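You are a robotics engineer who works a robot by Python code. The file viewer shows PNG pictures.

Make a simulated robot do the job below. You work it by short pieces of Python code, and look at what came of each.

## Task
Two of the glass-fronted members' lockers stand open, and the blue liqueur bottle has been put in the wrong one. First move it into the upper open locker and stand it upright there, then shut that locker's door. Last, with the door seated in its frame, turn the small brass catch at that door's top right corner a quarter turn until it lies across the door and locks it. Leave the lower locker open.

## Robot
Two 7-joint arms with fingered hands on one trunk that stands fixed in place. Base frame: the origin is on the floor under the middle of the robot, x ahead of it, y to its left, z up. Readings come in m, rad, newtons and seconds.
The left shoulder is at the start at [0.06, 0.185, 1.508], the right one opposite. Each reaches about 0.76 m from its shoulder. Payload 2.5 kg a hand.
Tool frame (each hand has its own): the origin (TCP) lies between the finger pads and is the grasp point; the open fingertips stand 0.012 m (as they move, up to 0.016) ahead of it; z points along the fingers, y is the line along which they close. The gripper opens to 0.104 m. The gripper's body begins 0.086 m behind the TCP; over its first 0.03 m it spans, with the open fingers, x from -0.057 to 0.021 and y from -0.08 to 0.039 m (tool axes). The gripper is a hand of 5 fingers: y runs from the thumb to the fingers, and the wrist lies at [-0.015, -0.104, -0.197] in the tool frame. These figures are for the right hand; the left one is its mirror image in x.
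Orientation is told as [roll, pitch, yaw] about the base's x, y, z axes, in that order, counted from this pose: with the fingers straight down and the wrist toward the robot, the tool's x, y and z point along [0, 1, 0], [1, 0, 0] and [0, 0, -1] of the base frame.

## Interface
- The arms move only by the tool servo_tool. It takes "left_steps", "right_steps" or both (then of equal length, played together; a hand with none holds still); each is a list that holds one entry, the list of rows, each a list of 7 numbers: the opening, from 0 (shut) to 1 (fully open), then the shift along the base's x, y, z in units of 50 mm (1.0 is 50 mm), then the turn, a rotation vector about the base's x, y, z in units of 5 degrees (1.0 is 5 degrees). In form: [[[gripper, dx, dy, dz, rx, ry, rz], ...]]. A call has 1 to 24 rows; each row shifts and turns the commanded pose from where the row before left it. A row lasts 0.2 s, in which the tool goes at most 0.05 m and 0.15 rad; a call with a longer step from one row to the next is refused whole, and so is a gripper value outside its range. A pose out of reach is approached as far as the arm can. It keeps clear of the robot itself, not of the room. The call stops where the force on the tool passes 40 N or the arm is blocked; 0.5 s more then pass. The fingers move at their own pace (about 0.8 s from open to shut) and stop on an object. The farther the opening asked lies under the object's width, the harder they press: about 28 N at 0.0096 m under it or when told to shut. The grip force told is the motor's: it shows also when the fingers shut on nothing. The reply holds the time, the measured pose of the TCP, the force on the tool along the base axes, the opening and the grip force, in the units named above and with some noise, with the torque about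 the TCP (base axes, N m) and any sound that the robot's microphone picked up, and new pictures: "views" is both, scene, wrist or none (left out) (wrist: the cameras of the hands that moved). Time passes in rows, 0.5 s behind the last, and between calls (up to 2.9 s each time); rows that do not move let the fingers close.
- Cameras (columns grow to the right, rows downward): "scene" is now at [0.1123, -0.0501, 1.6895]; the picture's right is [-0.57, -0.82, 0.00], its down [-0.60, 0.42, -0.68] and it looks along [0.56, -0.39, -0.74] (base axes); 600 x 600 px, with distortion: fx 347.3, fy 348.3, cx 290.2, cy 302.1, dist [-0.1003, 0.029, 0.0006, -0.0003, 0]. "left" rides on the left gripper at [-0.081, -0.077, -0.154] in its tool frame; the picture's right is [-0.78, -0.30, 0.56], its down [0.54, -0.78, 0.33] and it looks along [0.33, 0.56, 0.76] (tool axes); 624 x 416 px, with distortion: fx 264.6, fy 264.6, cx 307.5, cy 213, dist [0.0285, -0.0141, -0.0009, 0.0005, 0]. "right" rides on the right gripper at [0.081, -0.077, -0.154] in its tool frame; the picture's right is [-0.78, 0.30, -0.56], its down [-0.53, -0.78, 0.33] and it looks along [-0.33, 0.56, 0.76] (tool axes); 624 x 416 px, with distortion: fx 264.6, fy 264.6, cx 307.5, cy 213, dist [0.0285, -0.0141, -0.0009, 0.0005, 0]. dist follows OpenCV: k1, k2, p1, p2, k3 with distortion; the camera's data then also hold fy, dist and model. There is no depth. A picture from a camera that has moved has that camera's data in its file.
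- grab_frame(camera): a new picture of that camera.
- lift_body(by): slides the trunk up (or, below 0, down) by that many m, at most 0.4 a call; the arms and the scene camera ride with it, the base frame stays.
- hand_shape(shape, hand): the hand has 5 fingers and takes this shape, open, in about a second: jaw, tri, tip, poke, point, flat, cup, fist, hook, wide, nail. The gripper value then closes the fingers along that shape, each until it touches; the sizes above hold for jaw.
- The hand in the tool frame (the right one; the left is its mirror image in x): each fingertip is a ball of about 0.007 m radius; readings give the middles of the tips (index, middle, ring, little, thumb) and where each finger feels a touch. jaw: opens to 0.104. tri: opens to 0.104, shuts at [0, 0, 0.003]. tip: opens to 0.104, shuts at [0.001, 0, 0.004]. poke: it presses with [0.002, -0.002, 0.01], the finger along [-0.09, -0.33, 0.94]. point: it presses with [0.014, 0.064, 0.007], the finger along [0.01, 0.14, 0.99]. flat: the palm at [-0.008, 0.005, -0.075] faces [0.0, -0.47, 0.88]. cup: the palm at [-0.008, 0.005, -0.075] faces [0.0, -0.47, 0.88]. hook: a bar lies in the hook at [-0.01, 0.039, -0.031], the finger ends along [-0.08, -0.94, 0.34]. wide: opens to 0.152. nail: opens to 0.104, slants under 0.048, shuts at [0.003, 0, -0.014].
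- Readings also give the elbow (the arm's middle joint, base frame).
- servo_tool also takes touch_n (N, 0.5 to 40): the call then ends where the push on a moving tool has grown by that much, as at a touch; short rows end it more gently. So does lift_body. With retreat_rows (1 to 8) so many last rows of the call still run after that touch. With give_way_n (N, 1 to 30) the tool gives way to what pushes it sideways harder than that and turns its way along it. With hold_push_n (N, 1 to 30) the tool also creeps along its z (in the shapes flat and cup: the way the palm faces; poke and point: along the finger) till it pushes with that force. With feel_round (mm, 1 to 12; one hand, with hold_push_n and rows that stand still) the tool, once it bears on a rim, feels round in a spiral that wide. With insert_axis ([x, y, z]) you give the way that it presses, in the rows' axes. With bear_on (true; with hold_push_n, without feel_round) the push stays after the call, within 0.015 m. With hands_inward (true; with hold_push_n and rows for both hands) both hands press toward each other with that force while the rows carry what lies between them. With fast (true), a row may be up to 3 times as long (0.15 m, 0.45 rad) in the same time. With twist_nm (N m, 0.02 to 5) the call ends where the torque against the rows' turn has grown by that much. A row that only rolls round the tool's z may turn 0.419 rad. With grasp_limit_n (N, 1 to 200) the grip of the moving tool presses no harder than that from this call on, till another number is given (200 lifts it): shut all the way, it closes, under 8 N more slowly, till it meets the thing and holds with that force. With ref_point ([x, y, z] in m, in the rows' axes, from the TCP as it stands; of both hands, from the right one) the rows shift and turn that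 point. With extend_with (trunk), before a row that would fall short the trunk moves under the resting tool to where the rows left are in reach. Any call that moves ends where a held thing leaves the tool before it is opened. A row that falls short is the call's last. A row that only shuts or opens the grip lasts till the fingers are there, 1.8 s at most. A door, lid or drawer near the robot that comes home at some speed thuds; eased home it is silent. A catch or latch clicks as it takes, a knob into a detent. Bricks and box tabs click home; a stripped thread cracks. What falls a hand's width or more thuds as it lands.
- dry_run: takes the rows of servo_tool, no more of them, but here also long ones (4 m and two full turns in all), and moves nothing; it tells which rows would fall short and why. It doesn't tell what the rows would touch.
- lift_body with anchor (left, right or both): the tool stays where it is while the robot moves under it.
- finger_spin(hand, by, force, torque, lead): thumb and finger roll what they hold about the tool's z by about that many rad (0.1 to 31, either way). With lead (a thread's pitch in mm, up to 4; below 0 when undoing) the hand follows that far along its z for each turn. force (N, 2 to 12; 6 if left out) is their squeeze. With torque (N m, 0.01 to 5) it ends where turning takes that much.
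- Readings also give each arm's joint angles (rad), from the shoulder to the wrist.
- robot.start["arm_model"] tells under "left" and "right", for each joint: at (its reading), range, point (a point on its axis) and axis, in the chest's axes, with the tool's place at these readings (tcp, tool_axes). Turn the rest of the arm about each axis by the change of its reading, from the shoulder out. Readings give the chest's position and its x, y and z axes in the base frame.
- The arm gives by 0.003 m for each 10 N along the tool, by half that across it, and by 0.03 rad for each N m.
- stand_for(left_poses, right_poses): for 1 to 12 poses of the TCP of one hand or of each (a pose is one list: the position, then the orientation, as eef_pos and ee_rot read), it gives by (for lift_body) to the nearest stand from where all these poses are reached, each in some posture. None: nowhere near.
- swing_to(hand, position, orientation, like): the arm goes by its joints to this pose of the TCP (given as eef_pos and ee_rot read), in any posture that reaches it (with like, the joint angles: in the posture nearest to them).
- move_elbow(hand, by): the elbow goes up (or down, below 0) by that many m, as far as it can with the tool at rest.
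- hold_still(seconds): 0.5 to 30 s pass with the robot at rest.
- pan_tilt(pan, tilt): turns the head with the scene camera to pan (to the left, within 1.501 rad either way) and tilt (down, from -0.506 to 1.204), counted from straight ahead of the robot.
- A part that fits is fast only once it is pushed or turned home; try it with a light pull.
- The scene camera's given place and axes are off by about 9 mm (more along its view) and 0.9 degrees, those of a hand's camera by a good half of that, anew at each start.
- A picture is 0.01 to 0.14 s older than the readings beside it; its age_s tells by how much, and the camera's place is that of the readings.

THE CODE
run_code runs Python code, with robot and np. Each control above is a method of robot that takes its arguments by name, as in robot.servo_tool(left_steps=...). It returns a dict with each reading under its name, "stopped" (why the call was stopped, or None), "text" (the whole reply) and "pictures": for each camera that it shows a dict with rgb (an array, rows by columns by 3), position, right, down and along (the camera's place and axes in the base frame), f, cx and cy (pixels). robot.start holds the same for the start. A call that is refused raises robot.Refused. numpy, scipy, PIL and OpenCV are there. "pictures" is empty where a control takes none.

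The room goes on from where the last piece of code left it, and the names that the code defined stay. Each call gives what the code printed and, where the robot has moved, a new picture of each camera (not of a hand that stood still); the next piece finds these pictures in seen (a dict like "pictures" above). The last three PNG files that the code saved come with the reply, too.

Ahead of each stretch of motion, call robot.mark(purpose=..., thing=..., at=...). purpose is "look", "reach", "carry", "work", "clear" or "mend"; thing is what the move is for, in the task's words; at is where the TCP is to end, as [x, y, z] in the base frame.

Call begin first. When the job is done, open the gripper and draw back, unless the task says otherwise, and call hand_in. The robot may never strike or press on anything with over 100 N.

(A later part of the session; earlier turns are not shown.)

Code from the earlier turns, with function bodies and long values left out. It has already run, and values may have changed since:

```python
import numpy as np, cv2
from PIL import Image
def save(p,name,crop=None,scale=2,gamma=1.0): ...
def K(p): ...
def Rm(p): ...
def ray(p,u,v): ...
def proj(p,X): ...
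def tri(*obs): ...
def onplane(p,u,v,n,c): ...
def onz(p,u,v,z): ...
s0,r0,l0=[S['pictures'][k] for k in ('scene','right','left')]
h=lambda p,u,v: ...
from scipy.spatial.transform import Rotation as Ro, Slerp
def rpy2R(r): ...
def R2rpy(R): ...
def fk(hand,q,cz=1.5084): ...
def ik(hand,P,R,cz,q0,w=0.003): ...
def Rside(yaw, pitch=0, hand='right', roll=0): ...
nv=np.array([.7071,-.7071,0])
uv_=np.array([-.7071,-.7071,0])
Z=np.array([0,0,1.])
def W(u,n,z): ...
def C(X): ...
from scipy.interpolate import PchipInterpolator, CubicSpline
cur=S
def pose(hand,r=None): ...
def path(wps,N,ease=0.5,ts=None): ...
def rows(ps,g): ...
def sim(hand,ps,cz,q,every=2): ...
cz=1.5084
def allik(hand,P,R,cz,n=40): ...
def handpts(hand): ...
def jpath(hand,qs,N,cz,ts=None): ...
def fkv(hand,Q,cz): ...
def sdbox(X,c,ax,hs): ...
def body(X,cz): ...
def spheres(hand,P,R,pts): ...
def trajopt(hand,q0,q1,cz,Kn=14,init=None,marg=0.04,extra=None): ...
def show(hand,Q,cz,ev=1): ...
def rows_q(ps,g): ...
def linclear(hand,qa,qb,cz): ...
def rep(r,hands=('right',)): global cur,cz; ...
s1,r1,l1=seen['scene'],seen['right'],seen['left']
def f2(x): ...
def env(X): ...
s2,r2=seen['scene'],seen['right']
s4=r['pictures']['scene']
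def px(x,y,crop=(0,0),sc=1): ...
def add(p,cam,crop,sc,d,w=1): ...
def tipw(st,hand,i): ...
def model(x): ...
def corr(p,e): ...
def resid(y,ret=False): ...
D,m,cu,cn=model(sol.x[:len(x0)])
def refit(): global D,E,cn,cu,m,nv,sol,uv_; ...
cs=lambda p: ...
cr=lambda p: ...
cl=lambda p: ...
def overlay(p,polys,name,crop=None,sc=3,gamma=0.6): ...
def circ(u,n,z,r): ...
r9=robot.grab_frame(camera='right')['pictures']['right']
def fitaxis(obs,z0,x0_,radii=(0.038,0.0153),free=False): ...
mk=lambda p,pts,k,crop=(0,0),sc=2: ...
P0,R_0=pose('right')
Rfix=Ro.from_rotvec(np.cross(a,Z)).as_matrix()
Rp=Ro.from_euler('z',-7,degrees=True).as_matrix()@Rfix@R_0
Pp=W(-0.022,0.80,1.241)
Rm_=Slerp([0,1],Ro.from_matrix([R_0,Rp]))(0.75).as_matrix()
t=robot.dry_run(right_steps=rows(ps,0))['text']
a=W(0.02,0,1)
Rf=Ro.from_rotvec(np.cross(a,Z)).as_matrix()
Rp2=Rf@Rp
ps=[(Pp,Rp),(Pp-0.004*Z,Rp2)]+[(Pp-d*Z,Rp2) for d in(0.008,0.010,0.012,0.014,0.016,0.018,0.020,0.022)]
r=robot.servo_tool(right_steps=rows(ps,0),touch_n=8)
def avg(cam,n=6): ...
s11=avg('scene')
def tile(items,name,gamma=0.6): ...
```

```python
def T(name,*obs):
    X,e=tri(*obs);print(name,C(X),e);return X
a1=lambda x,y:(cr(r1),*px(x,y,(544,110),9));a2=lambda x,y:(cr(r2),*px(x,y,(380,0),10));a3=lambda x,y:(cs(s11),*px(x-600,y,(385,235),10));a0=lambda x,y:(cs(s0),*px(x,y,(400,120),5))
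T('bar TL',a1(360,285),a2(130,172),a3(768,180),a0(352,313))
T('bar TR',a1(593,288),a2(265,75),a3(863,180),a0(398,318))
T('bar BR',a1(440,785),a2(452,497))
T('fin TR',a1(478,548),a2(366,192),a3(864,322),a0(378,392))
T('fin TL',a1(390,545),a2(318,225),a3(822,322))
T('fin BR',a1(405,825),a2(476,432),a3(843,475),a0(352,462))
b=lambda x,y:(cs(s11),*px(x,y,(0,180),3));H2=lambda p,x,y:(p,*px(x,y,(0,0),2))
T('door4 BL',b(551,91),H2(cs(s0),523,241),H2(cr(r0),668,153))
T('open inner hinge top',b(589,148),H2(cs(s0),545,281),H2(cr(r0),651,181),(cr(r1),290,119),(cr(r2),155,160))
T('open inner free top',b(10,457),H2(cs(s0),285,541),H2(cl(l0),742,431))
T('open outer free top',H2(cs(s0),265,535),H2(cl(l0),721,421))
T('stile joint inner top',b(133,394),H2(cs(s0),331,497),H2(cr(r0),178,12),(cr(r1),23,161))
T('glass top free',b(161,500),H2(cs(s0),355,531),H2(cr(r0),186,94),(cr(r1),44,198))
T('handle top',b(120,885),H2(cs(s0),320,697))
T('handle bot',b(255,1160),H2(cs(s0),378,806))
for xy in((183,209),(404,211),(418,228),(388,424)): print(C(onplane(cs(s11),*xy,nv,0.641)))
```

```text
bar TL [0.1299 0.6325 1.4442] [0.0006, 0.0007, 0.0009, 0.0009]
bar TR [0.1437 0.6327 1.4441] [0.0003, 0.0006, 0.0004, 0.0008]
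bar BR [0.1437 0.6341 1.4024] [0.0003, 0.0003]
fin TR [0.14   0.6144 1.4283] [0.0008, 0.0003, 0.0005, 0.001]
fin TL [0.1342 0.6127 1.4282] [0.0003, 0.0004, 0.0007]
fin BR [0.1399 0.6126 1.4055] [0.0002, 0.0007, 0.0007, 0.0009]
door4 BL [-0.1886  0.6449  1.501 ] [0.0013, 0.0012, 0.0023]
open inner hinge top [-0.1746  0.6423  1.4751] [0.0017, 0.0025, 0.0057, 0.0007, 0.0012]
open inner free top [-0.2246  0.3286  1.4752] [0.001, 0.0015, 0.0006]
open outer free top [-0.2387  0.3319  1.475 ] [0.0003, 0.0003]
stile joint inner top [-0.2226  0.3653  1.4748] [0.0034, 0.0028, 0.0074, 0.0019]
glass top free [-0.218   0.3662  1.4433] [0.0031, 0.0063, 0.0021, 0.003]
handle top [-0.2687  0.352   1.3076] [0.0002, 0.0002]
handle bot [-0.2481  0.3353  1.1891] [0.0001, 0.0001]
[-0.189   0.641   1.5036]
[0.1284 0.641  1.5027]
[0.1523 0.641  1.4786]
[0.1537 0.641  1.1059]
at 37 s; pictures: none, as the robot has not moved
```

```python
Hg=W(-0.189,0.643,0)
def dvec(th): t=np.radians(th);return np.cos(t)*uv_-np.sin(t)*nv
def ovec(th): t=np.radians(th);return -np.cos(t)*nv-np.sin(t)*uv_
Pcat=W(0.137,0.6175,1.4165);Rcat=Rside(-45)
Pw=W(0.185,0.555,1.40);Rw=Rside(-22)
P0,R_0=pose('right')
wp=[(P0,R_0),(W(-0.015,0.70,1.238),R_0),(W(0.02,0.585,1.27),Rside(-18)),(W(0.12,0.555,1.35),Rside(-18)),(Pw,Rw)]
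psR=path(wp,16)
q=sim('right',psR,cz,cur['right_joint angles'],4)
ps2=path([(Pw,Rw),(Pcat-0.04*nv,Rcat),(Pcat,Rcat)],6);q=sim('right',ps2,cz,q,3)
ps3=[(Pcat,Ro.from_rotvec(-nv*np.radians(a)).as_matrix()@Rcat) for a in range(0,96,5)];q=sim('right',ps3,cz,q,3);print(ps3[-2][1].T@np.array([uv_,nv,Z]).T)
print(robot.dry_run(right_steps=rows_q(psR[::2]+ps2[2::2]+ps3[3::3],1))['text'])
```

```text
0 [ 0.6   0.78 -0.36  1.29  2.54  1.14 -0.24] 0.0 tcp [-0.022  0.8    1.231] wr [-0.052  0.579  1.229] el [0.129 0.393 1.206] d 0.448
4 [ 0.28  0.87 -0.28  1.82  2.57  1.48 -0.29] 0.0 tcp [-0.015  0.701  1.238] wr [-0.046  0.48   1.236] el [0.184 0.364 1.192] d 0.356
8 [-0.3   1.01  0.03  2.39  2.54  1.64 -0.19] 0.0 tcp [0.017 0.588 1.268] wr [0.012 0.365 1.254] el [0.266 0.319 1.215] d 0.232
12 [-0.87  0.79  0.85  2.49  2.72  1.19 -0.24] 0.0391 tcp [0.107 0.557 1.339] wr [0.112 0.368 1.294] el [0.322 0.226 1.233] d 0.207
16 [-1.13  0.64  1.27  2.49  2.84  1.01 -0.17] 0.0457 tcp [0.185 0.555 1.4  ] wr [0.175 0.359 1.327] el [0.343 0.17  1.266] d 0.207
0 [-1.13  0.64  1.27  2.49  2.84  1.01 -0.17] 0.0457 tcp [0.185 0.555 1.4  ] wr [0.175 0.359 1.327] el [0.343 0.17  1.266] d 0.207
3 [ 0.36  0.57  0.55  2.49  2.56  1.71 -1.35] 0.021 tcp [0.154 0.562 1.414] wr [0.066 0.373 1.408] el [0.131 0.349 1.157] d 0.207
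6 [ 0.42  0.58  0.39  2.28  2.38  1.64 -1.2 ] 0.0 tcp [0.137 0.618 1.416] wr [0.033 0.42  1.402] el [0.122 0.359 1.164] d 0.257
0 [ 0.42  0.58  0.39  2.28  2.38  1.64 -1.2 ] 0.0 tcp [0.137 0.618 1.416] wr [0.033 0.42  1.402] el [0.122 0.359 1.164] d 0.257
3 [ 0.24  0.64  0.42  2.3   2.37  1.52 -1.25] 0.0 tcp [0.137 0.618 1.416] wr [0.04  0.42  1.375] el [0.159 0.34  1.158] d 0.252
6 [ 0.04  0.69  0.49  2.32  2.35  1.37 -1.3 ] 0.0 tcp [0.137 0.618 1.416] wr [0.054 0.42  1.351] el [0.196 0.319 1.158] d 0.249
9 [-0.15  0.73  0.59  2.32  2.32  1.21 -1.35] 0.0 tcp [0.137 0.618 1.416] wr [0.074 0.42  1.332] el [0.23  0.297 1.164] d 0.249
12 [-0.34  0.74  0.7   2.31  2.29  1.04 -1.4 ] 0.0 tcp [0.137 0.618 1.416] wr [0.098 0.42  1.319] el [0.258 0.275 1.174] d 0.25
15 [-0.51  0.75  0.83  2.3   2.26  0.85 -1.46] 0.0 tcp [0.137 0.618 1.416] wr [0.124 0.42  1.312] el [0.282 0.254 1.187] d 0.254
18 [-0.66  0.74  0.97  2.27  2.23  0.67 -1.52] 0.0 tcp [0.137 0.618 1.416] wr [0.152 0.42  1.312] el [0.301 0.236 1.204] d 0.259
19 [-0.71  0.74  1.02  2.27  2.22  0.6  -1.53] 0.0 tcp [0.137 0.618 1.416] wr [0.161 0.42  1.314] el [0.307 0.231 1.21 ] d 0.261
[[-1.      0.     -0.    ]
 [-0.      0.0005  1.    ]
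 [ 0.      1.     -0.0005]]
right hand would fall short: row 5, 6, 7, 8, 9, 10 (row 5: joint 4 at its end (1 is at the shoulder); short by 0.019 m and 0.0 rad; another posture of the arm reaches the last pose; with extend_with the robot looks for a place from which the rows are in reach)
right fingertips at the last pose, as now bent (base frame): [[0.346, -0.532, 1.453], [0.334, -0.544, 1.454], [0.319, -0.553, 1.454], [0.3, -0.556, 1.455], [0.341, -0.536, 1.374]]
at 37 s; pictures: scene
```

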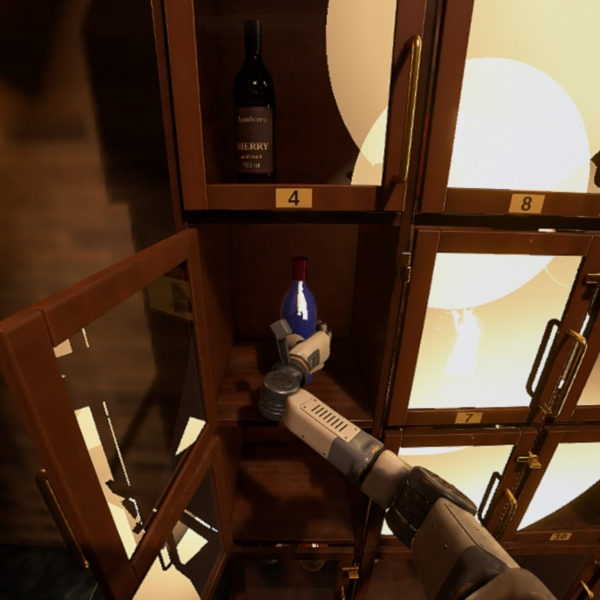

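```python
tipC=np.array([-0.014,0.063,0.0])   # centre of the pointing fingertip's ball (left hand)
def Lpose(th,s,yaw,gap=0,z=1.459,pitch=0):
    R=Rside(yaw,pitch,'left');T_=Hg+s*dvec(th)+(0.007+gap)*ovec(th)+z*Z
    return T_-R@tipC,R
ths=[99,85,70,55,40,25,12,0];ss=[0.27,0.26,0.235,0.20,0.17,0.145,0.125,0.11];yw=[-135,-133,-130,-126,-122,-119,-117,-115]
psL0=path([pose('left'),Lpose(99,0.27,-135,0.03)],12)
q=sim('left',psL0,cz,cur['left_joint angles'],3)
psL=[Lpose(*a) for a in zip(ths,ss,yw)]
q=sim('left',psL,cz,q,1)
print(robot.dry_run(left_steps=rows_q(psL0[::2]+psL,1))['text'])
```

```text
0 [ 0.04  1.04 -0.46  2.3  -0.51 -0.53  2.98] 0.0 tcp [-0.423  0.24   1.238] wr [-0.354  0.027  1.223] el [-0.351 -0.233  1.215] d 0.254
3 [ 0.36  1.21 -0.62  2.26 -0.23 -0.24  2.96] 0.0001 tcp [-0.389  0.257  1.283] wr [-0.387  0.034  1.268] el [-0.386 -0.227  1.265] d 0.262
6 [ 1.33  1.23 -1.42  2.07  0.05  0.17  2.98] 0.0002 tcp [-0.345  0.279  1.341] wr [-0.429  0.072  1.326] el [-0.424 -0.188  1.336] d 0.304
9 [ 1.88  0.94 -1.89  1.76  0.3   0.63  2.98] 0.0 tcp [-0.301  0.302  1.4  ] wr [-0.458  0.143  1.385] el [-0.438 -0.116  1.406] d 0.368
12 [ 2.05  0.61 -2.07  1.43  0.5   1.03  2.98] 0.0 tcp [-0.268  0.319  1.445] wr [-0.465  0.215  1.43 ] el [-0.421 -0.041  1.457] d 0.427
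0 [ 2.08  0.64 -2.06  1.57  0.52  0.92  2.95] 0.0 tcp [-0.238  0.314  1.445] wr [-0.435  0.21   1.43 ] el [-0.42  -0.049  1.461] d 0.404
1 [ 2.08  0.62 -1.96  1.8   0.61  0.63  2.86] 0.0 tcp [-0.171  0.32   1.445] wr [-0.365  0.209  1.43 ] el [-0.418 -0.044  1.465] d 0.361
2 [ 1.98  0.46 -1.79  1.83  0.7   0.34  2.77] 0.0 tcp [-0.11   0.357  1.445] wr [-0.297  0.236  1.43 ] el [-0.41   0.002  1.455] d 0.354
3 [ 1.89  0.25 -1.68  1.69  0.72  0.15  2.72] 0.0 tcp [-0.07   0.413  1.445] wr [-0.249  0.279  1.43 ] el [-0.386  0.058  1.44 ] d 0.382
4 [ 1.86  0.06 -1.65  1.48  0.72  0.08  2.71] 0.0 tcp [-0.049  0.467  1.445] wr [-0.218  0.321  1.43 ] el [-0.354  0.099  1.433] d 0.418
5 [ 1.87 -0.11 -1.7   1.24  0.73  0.12  2.75] 0.0 tcp [-0.043  0.515  1.445] wr [-0.204  0.36   1.43 ] el [-0.319  0.126  1.436] d 0.455
6 [ 1.9  -0.24 -1.79  1.    0.73  0.22  2.84] 0.0001 tcp [-0.049  0.55   1.445] wr [-0.204  0.39   1.43 ] el [-0.288  0.143  1.439] d 0.485
7 [ 1.91 -0.35 -1.89  0.78  0.73  0.31  2.94] 0.0001 tcp [-0.057  0.577  1.445] wr [-0.207  0.411  1.43 ] el [-0.261  0.156  1.435] d 0.506
every row is in reach
left fingertips at the last pose, as now bent (base frame): [[0.499, -0.394, 1.452], [0.499, -0.396, 1.435], [0.502, -0.392, 1.418], [0.507, -0.374, 1.403], [0.393, -0.344, 1.446]]
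at 37 s; pictures: scene
```

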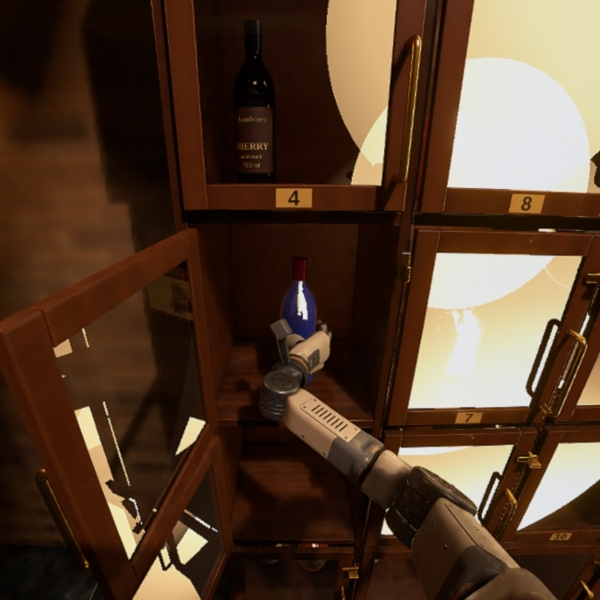

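```python
LIFT=0.165
Pw=W(0.18,0.565,1.215);Rw=Rside(-22)
P0,R_0=pose('right')
wp=[(P0,R_0),(W(-0.016,0.72,1.231),R_0),(W(0.012,0.60,1.222),Rside(-22)),(W(0.09,0.567,1.215),Rside(-21)),(Pw,Rw)]
psR=path(wp,14)
q=sim('right',psR,cz,cur['right_joint angles'],2)
for P,R in psR:
    hp=C(P+handpts('right')@R.T);k=hp[:,1]>0.615
    print(C(P).round(3),'umax of parts past n=.615:',hp[k,0].max().round(3) if k.any() else None)
print('dist from hinge',np.linalg.norm((Pw+handpts('right')@Rw.T-Hg)[:,:2],axis=1).round(3))
ps2=path([(Pw+LIFT*Z,Rw),(Pcat-0.04*nv,Rcat),(Pcat,Rcat)],6);q=sim('right',ps2,cz+LIFT,q,3)
q=sim('right',ps3,cz+LIFT,q,6)
sh=lambda ps:[(P-LIFT*Z,R) for P,R in ps]
print(robot.dry_run(right_steps=rows_q(psR[::2]+sh(ps2[2::2]+ps3[3::3]),1))['text'])
psL0=path([pose('left'),sh([Lpose(99,0.27,-135,0.03)])[0]],12)
q=sim('left',psL0+sh(psL),cz,cur['left_joint angles'],4)
print(robot.dry_run(left_steps=rows_q(psL0[::2]+sh(psL),1))['text'])
```

```text
0 [ 0.6   0.78 -0.36  1.29  2.54  1.14 -0.24] 0.0 tcp [-0.022  0.8    1.231] wr [-0.052  0.579  1.229] el [0.129 0.393 1.206] d 0.448
2 [ 0.46  0.82 -0.33  1.52  2.56  1.28 -0.26] 0.0 tcp [-0.02   0.761  1.231] wr [-0.051  0.539  1.229] el [0.154 0.381 1.197] d 0.412
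4 [ 0.25  0.87 -0.28  1.82  2.55  1.46 -0.25] 0.0 tcp [-0.014  0.701  1.231] wr [-0.042  0.479  1.227] el [0.187 0.361 1.19 ] d 0.358
6 [ 0.03  0.9  -0.25  2.07  2.47  1.6  -0.18] 0.0 tcp [-0.006  0.637  1.226] wr [-0.029  0.415  1.216] el [0.218 0.338 1.187] d 0.304
8 [-0.27  0.96 -0.14  2.26  2.41  1.65 -0.06] 0.0 tcp [0.023 0.591 1.221] wr [0.005 0.369 1.206] el [0.26  0.313 1.203] d 0.262
10 [-0.77  0.95  0.22  2.37  2.38  1.53  0.08] 0.0001 tcp [0.081 0.569 1.215] wr [0.066 0.347 1.2  ] el [0.311 0.265 1.234] d 0.236
12 [-1.09  0.79  0.52  2.39  2.36  1.32  0.19] 0.0 tcp [0.14  0.562 1.215] wr [0.122 0.339 1.2  ] el [0.338 0.206 1.26 ] d 0.232
14 [-1.13  0.61  0.67  2.34  2.35  1.07  0.18] 0.0 tcp [0.18  0.565 1.215] wr [0.161 0.343 1.2  ] el [0.337 0.158 1.253] d 0.243
[-0.022  0.8    1.231] umax of parts past n=.615: 0.071
[-0.022  0.785  1.231] umax of parts past n=.615: 0.071
[-0.02   0.761  1.231] umax of parts past n=.615: 0.072
[-0.018  0.731  1.231] umax of parts past n=.615: 0.075
[-0.014  0.701  1.231] umax of parts past n=.615: 0.079
[-0.011  0.668  1.229] umax of parts past n=.615: 0.081
[-0.006  0.637  1.226] umax of parts past n=.615: 0.064
[0.004 0.61  1.223] umax of parts past n=.615: 0.073
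[0.023 0.591 1.221] umax of parts past n=.615: 0.091
[0.051 0.578 1.217] umax of parts past n=.615: 0.115
[0.081 0.569 1.215] umax of parts past n=.615: None
[0.11  0.563 1.215] umax of parts past n=.615: None
[0.14  0.562 1.215] umax of parts past n=.615: None
[0.164 0.563 1.215] umax of parts past n=.615: None
[0.18  0.565 1.215] umax of parts past n=.615: None
dist from hinge [0.435 0.44  0.317 0.472 0.472 0.481 0.481 0.39  0.437]
0 [-1.13  0.61  0.67  2.34  2.35  1.07  0.18] 0.0 tcp [0.18  0.565 1.38 ] wr [0.161 0.343 1.365] el [0.337 0.158 1.418] d 0.243
3 [-0.72  0.75  0.42  2.43  2.41  1.63 -0.16] 0.0 tcp [0.152 0.564 1.411] wr [0.076 0.354 1.396] el [0.303 0.229 1.368] d 0.221
6 [-0.29  0.83  0.2   2.18  2.41  1.75 -0.27] 0.0 tcp [0.137 0.618 1.416] wr [0.033 0.42  1.402] el [0.254 0.294 1.347] d 0.281
0 [-0.29  0.83  0.2   2.18  2.41  1.75 -0.27] 0.0 tcp [0.137 0.618 1.416] wr [0.033 0.42  1.402] el [0.254 0.294 1.347] d 0.281
6 [-0.47  0.99  0.11  2.08  2.2   1.75 -0.4 ] 0.0 tcp [0.137 0.618 1.416] wr [0.054 0.42  1.351] el [0.283 0.3   1.385] d 0.303
12 [-0.74  1.15  0.15  2.    2.03  1.73 -0.56] 0.0 tcp [0.137 0.618 1.416] wr [0.098 0.42  1.319] el [0.304 0.308 1.432] d 0.321
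18 [-1.13  1.18  0.41  1.95  1.83  1.57 -0.79] 0.0 tcp [0.137 0.618 1.416] wr [0.152 0.42  1.312] el [0.322 0.297 1.467] d 0.331
19 [-1.13  1.12  0.45  1.94  1.75  1.47 -0.84] 0.0 tcp [0.137 0.618 1.416] wr [0.161 0.42  1.314] el [0.327 0.284 1.461] d 0.332
every row is in reach
right fingertips at the last pose, as now bent (base frame): [[0.346, -0.532, 1.289], [0.334, -0.544, 1.29], [0.319, -0.553, 1.29], [0.3, -0.555, 1.29], [0.341, -0.535, 1.21]]
0 [ 0.04  1.04 -0.46  2.3  -0.51 -0.53  2.98] 0.0 tcp [-0.423  0.24   1.238] wr [-0.354  0.027  1.223] el [-0.351 -0.233  1.215] d 0.254
4 [ 0.34  1.13 -0.65  2.14 -0.33 -0.03  2.98] 0.0 tcp [-0.374  0.264  1.251] wr [-0.402  0.043  1.236] el [-0.383 -0.217  1.245] d 0.291
8 [ 1.02  1.   -1.25  1.8  -0.18  0.52  2.98] 0.0 tcp [-0.316  0.294  1.267] wr [-0.451  0.116  1.252] el [-0.426 -0.142  1.279] d 0.361
12 [ 1.31  0.67 -1.51  1.4  -0.09  0.97  2.98] 0.0 tcp [-0.268  0.319  1.28 ] wr [-0.465  0.215  1.265] el [-0.434 -0.042  1.303] d 0.431
16 [ 1.26  0.25 -1.55  1.66 -0.13  0.14  2.96] 0.0 tcp [-0.07   0.413  1.28 ] wr [-0.249  0.279  1.265] el [-0.386  0.058  1.277] d 0.386
20 [ 1.27 -0.35 -1.45  0.73 -0.13  0.29  2.92] 0.0001 tcp [-0.057  0.577  1.28 ] wr [-0.207  0.411  1.265] el [-0.262  0.157  1.289] d 0.509
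left hand would fall short: row 12, 13, 14 (row 12: the arm would meet the other arm; short by 0.031 m and 0.035 rad; another posture of the arm reaches the last pose; with extend_with the robot looks for a place from which the rows are in reach)
left fingertips at the last pose, as now bent (base frame): [[0.499, -0.394, 1.287], [0.499, -0.396, 1.27], [0.502, -0.392, 1.253], [0.507, -0.374, 1.238], [0.393, -0.344, 1.281]]
at 37 s; pictures: scene
```

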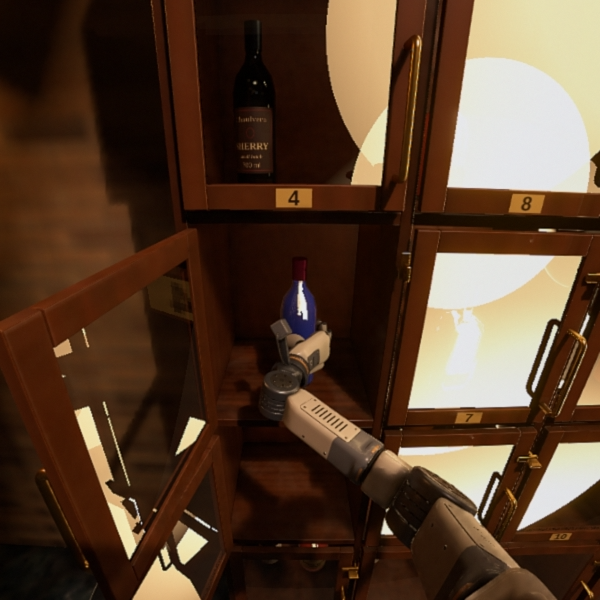

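```python
Pw=W(0.19,0.565,1.215)
wp=[(P0,R_0),(W(-0.016,0.72,1.231),R_0),(W(0.012,0.595,1.222),Rside(-22)),(W(0.09,0.565,1.215),Rside(-21)),(Pw,Rw)]
psR=path(wp,13)
rw=rows(psR,1);rw[0]=[[1,0,0,0,0,0,0]]+rw[0]
t=robot.dry_run(right_steps=rw)['text'];print(t)
if t.startswith('every'):
    robot.mark(purpose='clear',thing='blue liqueur bottle',at=Pw.tolist())
    r=robot.servo_tool(right_steps=rw);rep(r)
```

```text
every row is in reach
right fingertips at the last pose, as now bent (base frame): [[0.254, -0.572, 1.219], [0.253, -0.573, 1.202], [0.249, -0.571, 1.185], [0.238, -0.567, 1.17], [0.282, -0.498, 1.213]]
t 41.9 stopped: None cz 1.3586
right P [ 0.2665 -0.5343  1.213 ] C [0.1891 0.5663 1.213 ] rot [1.567, 0.002, -1.952] F [-0.3, 0.1, 0.5] T [-0.01, -0.01, 0.0] gap 0.102 0.1 
  q [-1.047, 0.487, 0.703, 2.323, 2.358, 0.932, 0.084] el [-0.1326, -0.3208, 1.2305]
  right joints allow a turn about the tool's z of : [0.349, -5.411]
at 42 s; pictures: scene, right
```

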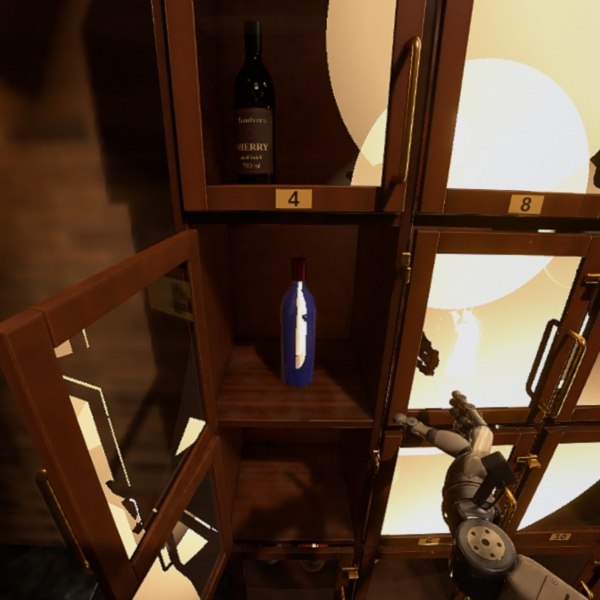

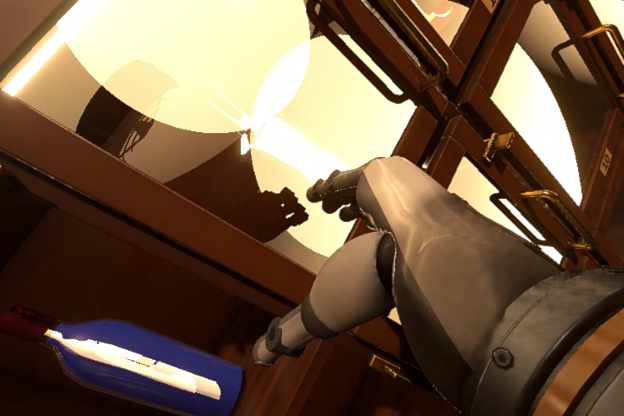

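```python
s12,r12=seen['scene'],seen['right']
PL,_=pose('left')
robot.mark(purpose='reach',thing="upper locker's door",at=(PL+LIFT*Z).tolist())
r=robot.lift_body(by=LIFT);rep(r,('right','left'))
r=robot.hand_shape(shape='point',hand='left');rep(r,('left',));print(r['left_fingertips'])
robot.mark(purpose='reach',thing='brass catch',at=list(r['right_eef_pos']))
r=robot.hand_shape(shape='tri',hand='right');rep(r,('right',));print(r['right_fingertips']);st13=r
s13=avg('scene');r13=avg('right');l13=avg('left')
save(s13,'a.png',gamma=0.6);save(r13,'b.png',gamma=0.6)
```

```text
t 44.6 stopped: None cz 1.5227
right P [ 0.2665 -0.5348  1.3771] C [0.1894 0.5667 1.3771] rot [1.567, 0.003, -1.954] F [0.0, 0.3, 0.5] T [0.02, -0.03, 0.03] gap 0.102 0.1 
  q [-1.044, 0.482, 0.712, 2.328, 2.368, 0.927, 0.07] el [-0.1366, -0.3222, 1.3916]
left P [0.4678 0.1298 1.4019] C [-0.4227  0.2388  1.4019] rot [-1.569, 0.004, 0.612] F [-0.1, 0.4, -0.1] T [0.02, 0.02, -0.01] gap 0.1036 0.0 
  q [0.042, 1.051, -0.461, 2.304, -0.513, -0.534, 2.99] el [0.0834, 0.4168, 1.3822]
t 46.2 stopped: None cz 1.5227
left P [0.4686 0.1292 1.4024] C [-0.4228  0.2398  1.4024] rot [-1.569, 0.004, 0.612] F [0.5, 0.5, 0.1] T [0.01, -0.01, -0.03] gap 0.0001 0.0 
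  q [0.044, 1.051, -0.461, 2.304, -0.511, -0.536, 2.99] el [0.0832, 0.4142, 1.3812]
[[-0.0146, 0.0675, -0.0019], [0.009, -0.0075, -0.0547], [0.0248, -0.0112, -0.0562], [0.0377, -0.011, -0.0619], [-0.0178, 0.0342, -0.0265]]
t 47.1 stopped: None cz 1.5227
right P [ 0.2667 -0.5346  1.3776] C [0.1892 0.5667 1.3776] rot [1.567, 0.002, -1.952] F [-0.2, -0.8, 0.6] T [-0.02, 0.01, 0.02] gap 0.102 0.0 
  q [-1.045, 0.483, 0.714, 2.33, 2.37, 0.929, 0.07] el [-0.1366, -0.3222, 1.3916]
[[0.0077, 0.0584, 0.0036], [-0.0085, 0.0585, 0.0037], [-0.0255, -0.0085, -0.0501], [-0.0372, -0.0103, -0.0562], [-0.0001, -0.0597, 0.0017]]
at 47 s; pictures: scene, right, left, a.png, b.png
```

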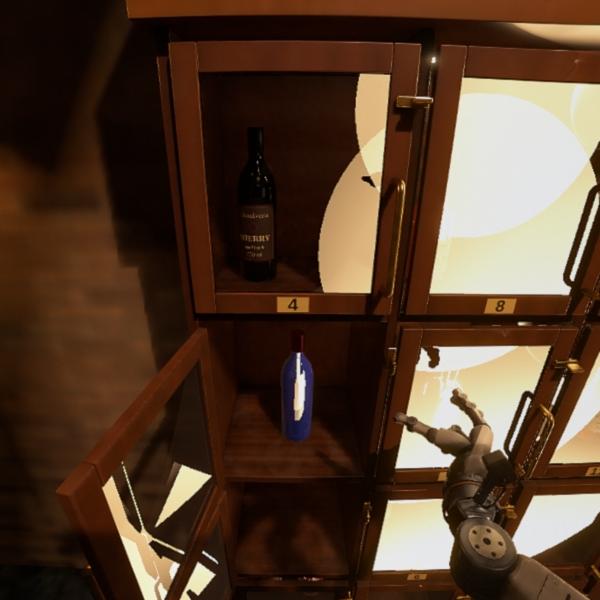

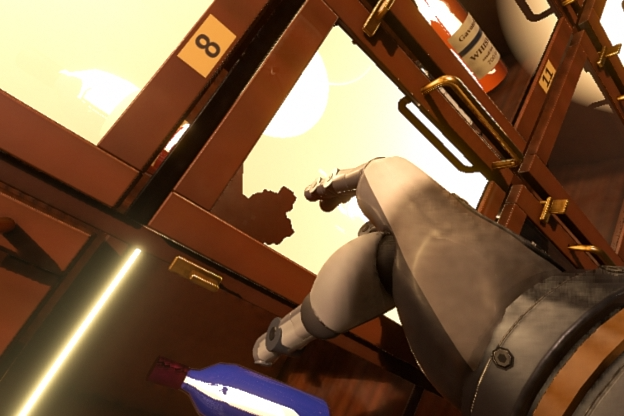

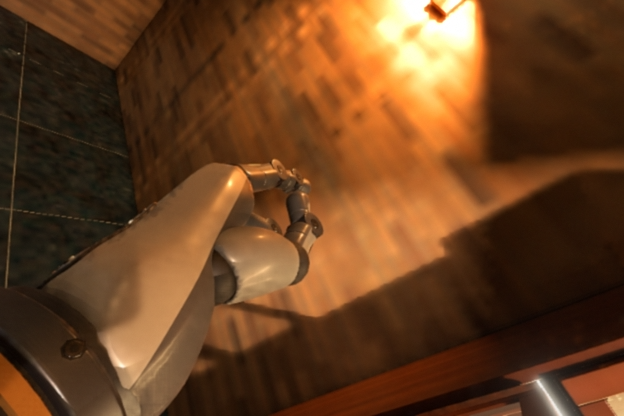

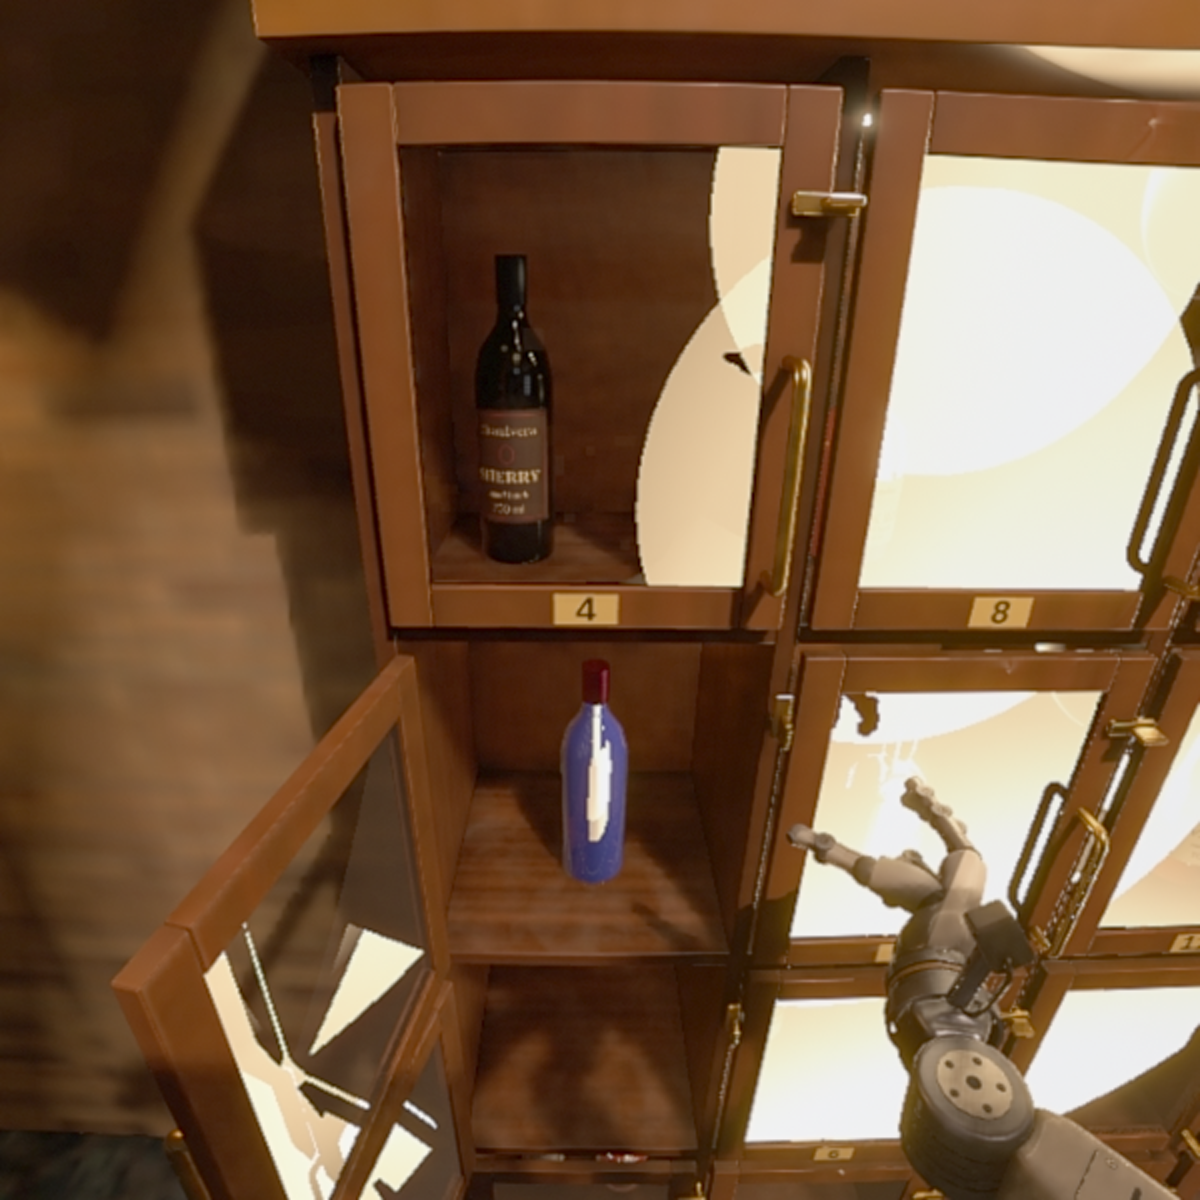

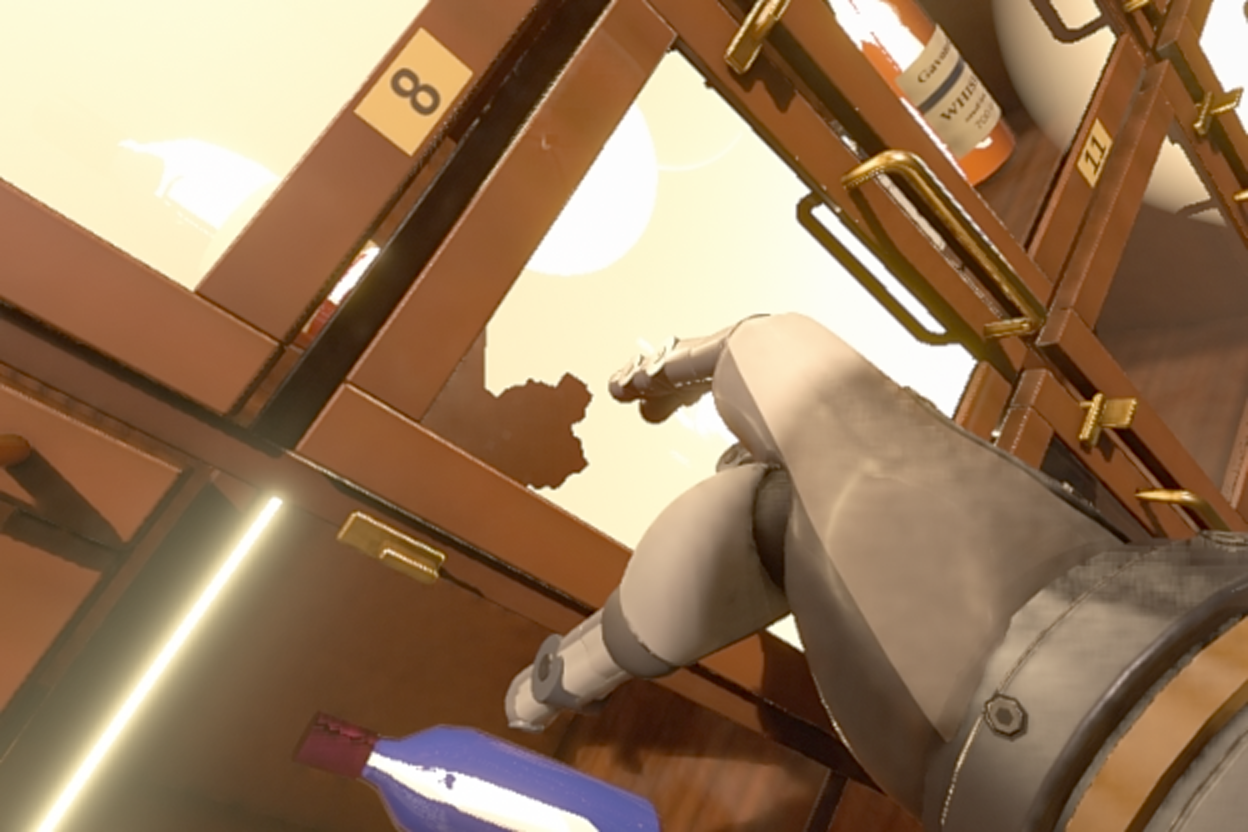

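```python
for xy in((112,983),(138,993),(170,920),(190,930),(397,657),(413,658)): print(C(onz(*H2(cs(s13),*xy),1.475)))
T('free inner top',b(10,457),H2(cs(s13),138,993))
T('door4 BL',b(551,91),H2(cs(s13),391,625),H2(cs(s0),523,241))
T('door4 BR',H2(cs(s13),780,629),H2(cr(r13),187,470),(cr(r1),544,66) ) if 0 else None
T('door7 TL',H2(cs(s13),804,657),H2(cr(r13),298,450),(cs(s11),418,230),H2(cs(s4),885,66))
T('door8 BL',H2(cs(s13),812,628),H2(cr(r13),226,414))
for xy in((780,629),(391,625),(338,86),(842,88)): print('door4',C(onplane(*H2(cs(s13),*xy),nv,0.642)))
tipC=np.array([-0.0146,0.0675,-0.0019])
fth=PchipInterpolator([0,12,25,40,55,70,85,99,110],np.array([[0.112,0.126,0.146,0.172,0.202,0.235,0.26,0.27,0.27],[-114,-116,-118,-122,-126,-130,-133,-135,-135]]).T)
def Lp(th,gap=0):
    s_,y_=fth(max(th,0));return Lpose(th,s_,y_,gap,z=1.4585)
psA=path([pose('left'),Lp(99,0.05),Lp(99,0.012)],11)
psB=[Lp(th) for th in(99,90,80,70,60,50,40,30,20,10,5,0)]+[Lp(0,-0.008)]
q=sim('left',psA+psB,cz,cur['left_joint angles'],2)
print(robot.dry_run(left_steps=rows_q(psA+psB,1))['text'])
```

```text
[-0.2397  0.3329  1.475 ]
[-0.225   0.3288  1.475 ]
[-0.2318  0.3685  1.475 ]
[-0.2188  0.3632  1.475 ]
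[-0.1856  0.6396  1.475 ]
[-0.1719  0.6382  1.475 ]
free inner top [-0.2255  0.3299  1.4739] [0.0004, 0.0004]
door4 BL [-0.1893  0.6451  1.5018] [0.0006, 0.0003, 0.0006]
door7 TL [0.1525 0.643  1.475 ] [0.0014, 0.0012, 0.0009, 0.001]
door8 BL [0.1525 0.6416 1.5025] [0.0011, 0.0011]
door4 [0.1273 0.642  1.5019]
door4 [-0.1882  0.642   1.503 ]
door4 [-0.1875  0.642   1.8753]
door4 [0.1274 0.642  1.8754]
0 [ 0.04  1.04 -0.46  2.3  -0.51 -0.53  2.98] 0.0 tcp [-0.423  0.24   1.402] wr [-0.354  0.027  1.388] el [-0.352 -0.233  1.38 ] d 0.253
2 [ 0.11  1.12 -0.43  2.2  -0.38 -0.23  2.98] 0.0 tcp [-0.416  0.246  1.413] wr [-0.392  0.024  1.399] el [-0.365 -0.235  1.4  ] d 0.275
4 [ 0.49  1.18 -0.73  2.01 -0.24  0.16  2.98] 0.0001 tcp [-0.395  0.261  1.427] wr [-0.441  0.043  1.412] el [-0.394 -0.213  1.427] d 0.318
6 [ 0.96  1.09 -1.16  1.79 -0.15  0.5   2.98] 0.0001 tcp [-0.363  0.281  1.437] wr [-0.474  0.087  1.422] el [-0.421 -0.167  1.448] d 0.363
8 [ 1.22  0.88 -1.41  1.54 -0.11  0.81  2.98] 0.0 tcp [-0.323  0.302  1.443] wr [-0.488  0.152  1.428] el [-0.437 -0.101  1.462] d 0.408
10 [ 1.32  0.67 -1.51  1.37 -0.09  1.01  2.98] 0.0 tcp [-0.277  0.318  1.444] wr [-0.474  0.213  1.429] el [-0.434 -0.041  1.467] d 0.436
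12 [ 1.3   0.71 -1.52  1.57 -0.1   0.85  2.98] 0.0 tcp [-0.236  0.31   1.444] wr [-0.433  0.205  1.429] el [-0.435 -0.053  1.465] d 0.404
14 [ 1.27  0.62 -1.54  1.83 -0.12  0.45  2.97] 0.0 tcp [-0.147  0.325  1.444] wr [-0.338  0.211  1.429] el [-0.429 -0.033  1.454] d 0.354
16 [ 1.26  0.33 -1.55  1.75 -0.13  0.16  2.96] 0.0 tcp [-0.078  0.388  1.444] wr [-0.259  0.259  1.429] el [-0.398  0.038  1.442] d 0.37
18 [ 1.25  0.06 -1.54  1.49 -0.14  0.06  2.96] 0.0 tcp [-0.045  0.462  1.444] wr [-0.213  0.315  1.429] el [-0.353  0.095  1.438] d 0.417
20 [ 1.25 -0.15 -1.5   1.17 -0.14  0.09  2.94] 0.0 tcp [-0.039  0.526  1.444] wr [-0.195  0.366  1.429] el [-0.308  0.131  1.44 ] d 0.464
22 [ 1.26 -0.28 -1.47  0.9  -0.15  0.19  2.93] 0.0 tcp [-0.048  0.563  1.444] wr [-0.197  0.397  1.429] el [-0.277  0.15   1.446] d 0.495
24 [ 1.27 -0.38 -1.44  0.71 -0.15  0.27  2.91] 0.0 tcp [-0.051  0.582  1.444] wr [-0.198  0.413  1.429] el [-0.254  0.16   1.452] d 0.511
every row is in reach
left fingertips at the last pose, as now bent (base frame): [[0.504, -0.401, 1.459], [0.464, -0.319, 1.435], [0.463, -0.314, 1.421], [0.464, -0.31, 1.408], [0.486, -0.363, 1.463]]
at 47 s; pictures: scene
```

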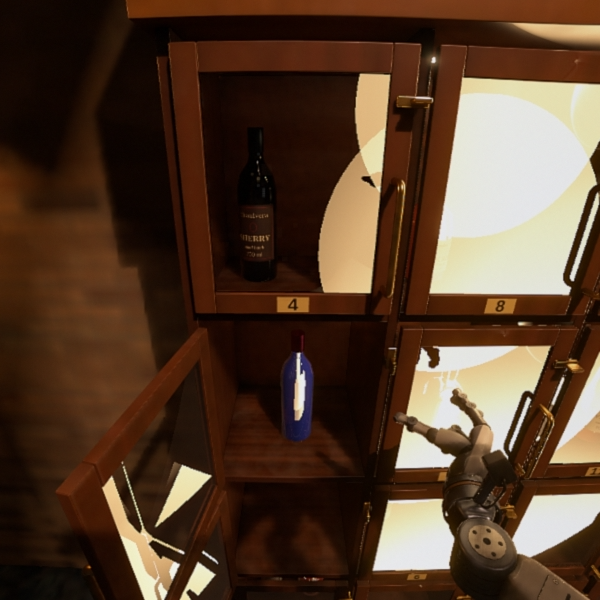

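```python
psA=path([pose('left'),Lp(99,0.06),Lp(99,0.012)],11,ease=0.4)
psB=[Lp(th) for th in(99.5,97,93.5,89,83.5,77.5,71.5,65.5,59.5,54,49.5,46.5,45)]
rl=rows(psA+psB,1);rr=[[[0.3,0,0,0,0,0,0]]*len(rl[0])]
t=robot.dry_run(left_steps=rl,right_steps=rr)['text'];print(t)
if t.startswith('every'):
    robot.mark(purpose='work',thing="upper locker's door",at=psB[-1][0].tolist())
    r=robot.servo_tool(left_steps=rl,right_steps=rr);rep(r,('left','right'))
```

```text
long step (np.float64(0.029094262114742392), np.float64(0.16574196694028276))
every row is in reach
left fingertips at the last pose, as now bent (base frame): [[0.401, -0.313, 1.459], [0.375, -0.226, 1.435], [0.375, -0.22, 1.421], [0.377, -0.217, 1.408], [0.389, -0.273, 1.463]]
right fingertips at the last pose, as now bent (base frame): [[0.246, -0.589, 1.385], [0.247, -0.59, 1.368], [0.222, -0.508, 1.353], [0.217, -0.504, 1.341], [0.29, -0.479, 1.378]]
Traceback (most recent call last):
  File "code37", line 8, in <module>
    r=robot.servo_tool(left_steps=rl,right_steps=rr);rep(r,('left','right'))
Refused: row 3 steps farther than a row can; nothing moved
at 47 s; pictures: scene
```

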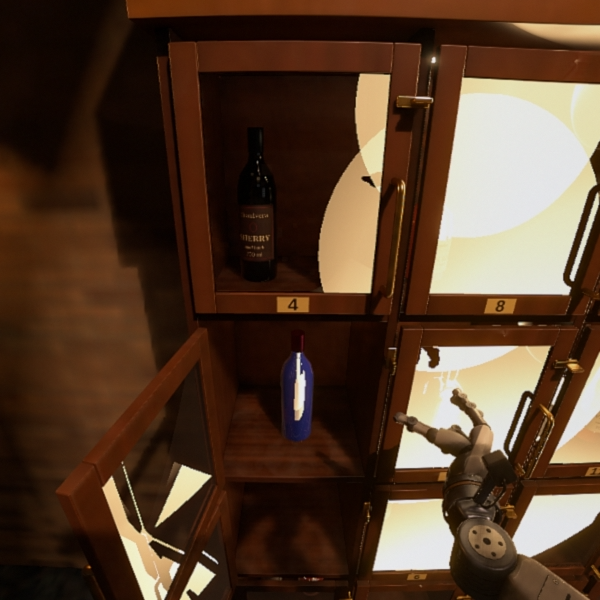

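```python
psA=path([pose('left'),Lpose(99,0.27,-120,0.06,z=1.4585),Lp(99,0.012)],12,ease=0.5)
psB=[Lp(th) for th in(99.5,97,93.5,88.5,82.5,76,69.5,63,57,51.5,47.5,45)]
rl=rows(psA+psB,1);rr=[[[0.3,0,0,0,0,0,0]]*len(rl[0])]
for P,R in psA[6:]: print([round(float((P+R@np.array(p_)-Hg)@ovec(99.5)),3) for p_ in (tipC,[-0.0178,0.0342,-0.0265],[0,-0.03,-0.025])])
t=robot.dry_run(left_steps=rl,right_steps=rr)['text'];print(t)
if t.startswith('every'):
    robot.mark(purpose='work',thing="upper locker's door",at=psB[-1][0].tolist())
    r=robot.servo_tool(left_steps=rl,right_steps=rr);rep(r,('left','right'))
```

```text
[0.133, 0.123, 0.074]
[0.112, 0.108, 0.064]
[0.092, 0.093, 0.055]
[0.071, 0.078, 0.048]
[0.049, 0.061, 0.039]
[0.029, 0.046, 0.029]
[0.017, 0.035, 0.023]
every row is in reach
left fingertips at the last pose, as now bent (base frame): [[0.401, -0.313, 1.459], [0.374, -0.226, 1.435], [0.374, -0.22, 1.421], [0.377, -0.217, 1.408], [0.389, -0.273, 1.463]]
right fingertips at the last pose, as now bent (base frame): [[0.246, -0.589, 1.385], [0.247, -0.59, 1.368], [0.222, -0.508, 1.353], [0.217, -0.504, 1.341], [0.29, -0.479, 1.378]]
t 52.9 stopped: None cz 1.5249
left P [ 0.3489 -0.2773  1.4452] C [-0.0508  0.4428  1.4452] rot [-1.57, 0.002, -0.582] F [-0.2, -0.7, -0.6] T [0.02, 0.01, 0.02] gap 0.0961 0.1 
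  q [1.278, 0.127, -1.574, 1.564, 0.269, 0.077, 2.583] el [0.3214, 0.1973, 1.4466]
right P [ 0.2653 -0.5341  1.3783] C [0.1898 0.5654 1.3783] rot [1.567, 0.002, -1.952] F [1.4, 0.6, -0.2] T [0.02, 0.01, -0.03] gap 0.0318 0.0 
  q [-1.042, 0.478, 0.709, 2.321, 2.36, 0.92, 0.077] el [-0.1342, -0.3235, 1.3936]
  left joints allow a turn about the tool's z of : [1.222, -0.524]
  right joints allow a turn about the tool's z of : [0.349, -5.411]
at 53 s; pictures: scene, right, left
```

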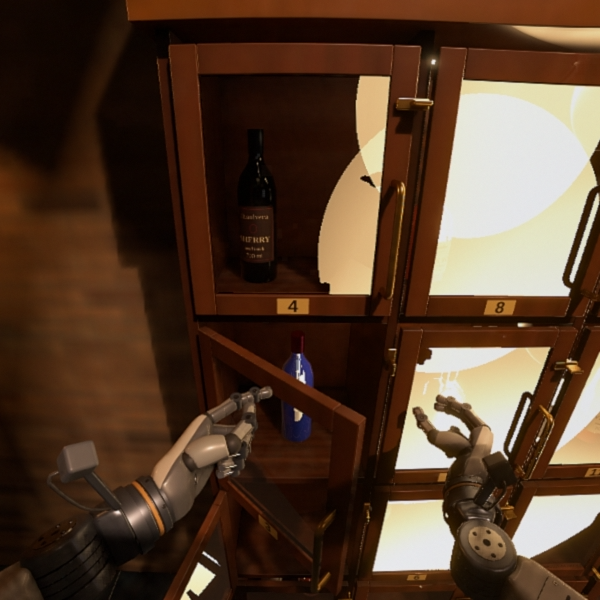

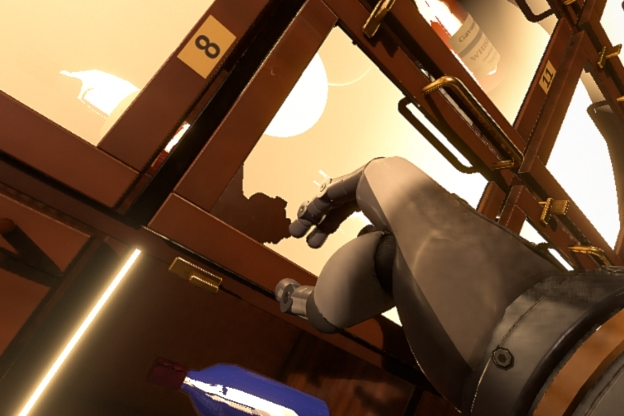

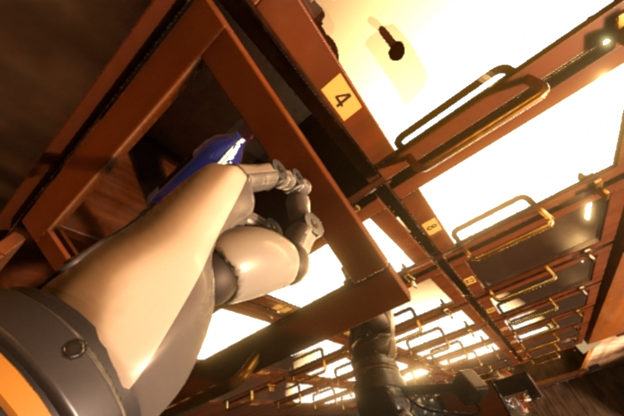

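```python
s14=avg('scene',4);l14=avg('left',4);print(cur['left_fingertips'])
def doorpoly(th,H=None):
    H=Hg if H is None else H
    f=lambda s_,z:H+s_*dvec(th)+z*Z
    return [[f(0,1.475),f(.317,1.475),f(.317,1.102),f(0,1.102),f(0,1.475)],[f(.036,1.443),f(.281,1.443),f(.281,1.134)]]
X=onz(*(cs(s14),358,423),1.475);v=C(X-Hg);print(v,np.degrees(np.arctan2(-v[1],v[0])))
th=np.degrees(np.arctan2(-v[1],v[0]))
overlay(cs(s14),doorpoly(th)+[tipw(cur,'left',0)],'a.png',(170,300,480,600),sc=4);overlay(cl(l14),doorpoly(th)+[tipw(cur,'left',0)],'b.png',sc=2)
```

```text
[[-0.0145, 0.0634, 0.0003], [0.0101, -0.0067, -0.058], [0.0238, -0.0095, -0.0633], [0.037, -0.0092, -0.0665], [-0.0183, 0.0314, -0.0269]]
[ 0.2311 -0.2138  1.475 ] 42.77256323869577
at 53 s; pictures: a.png, b.png
```

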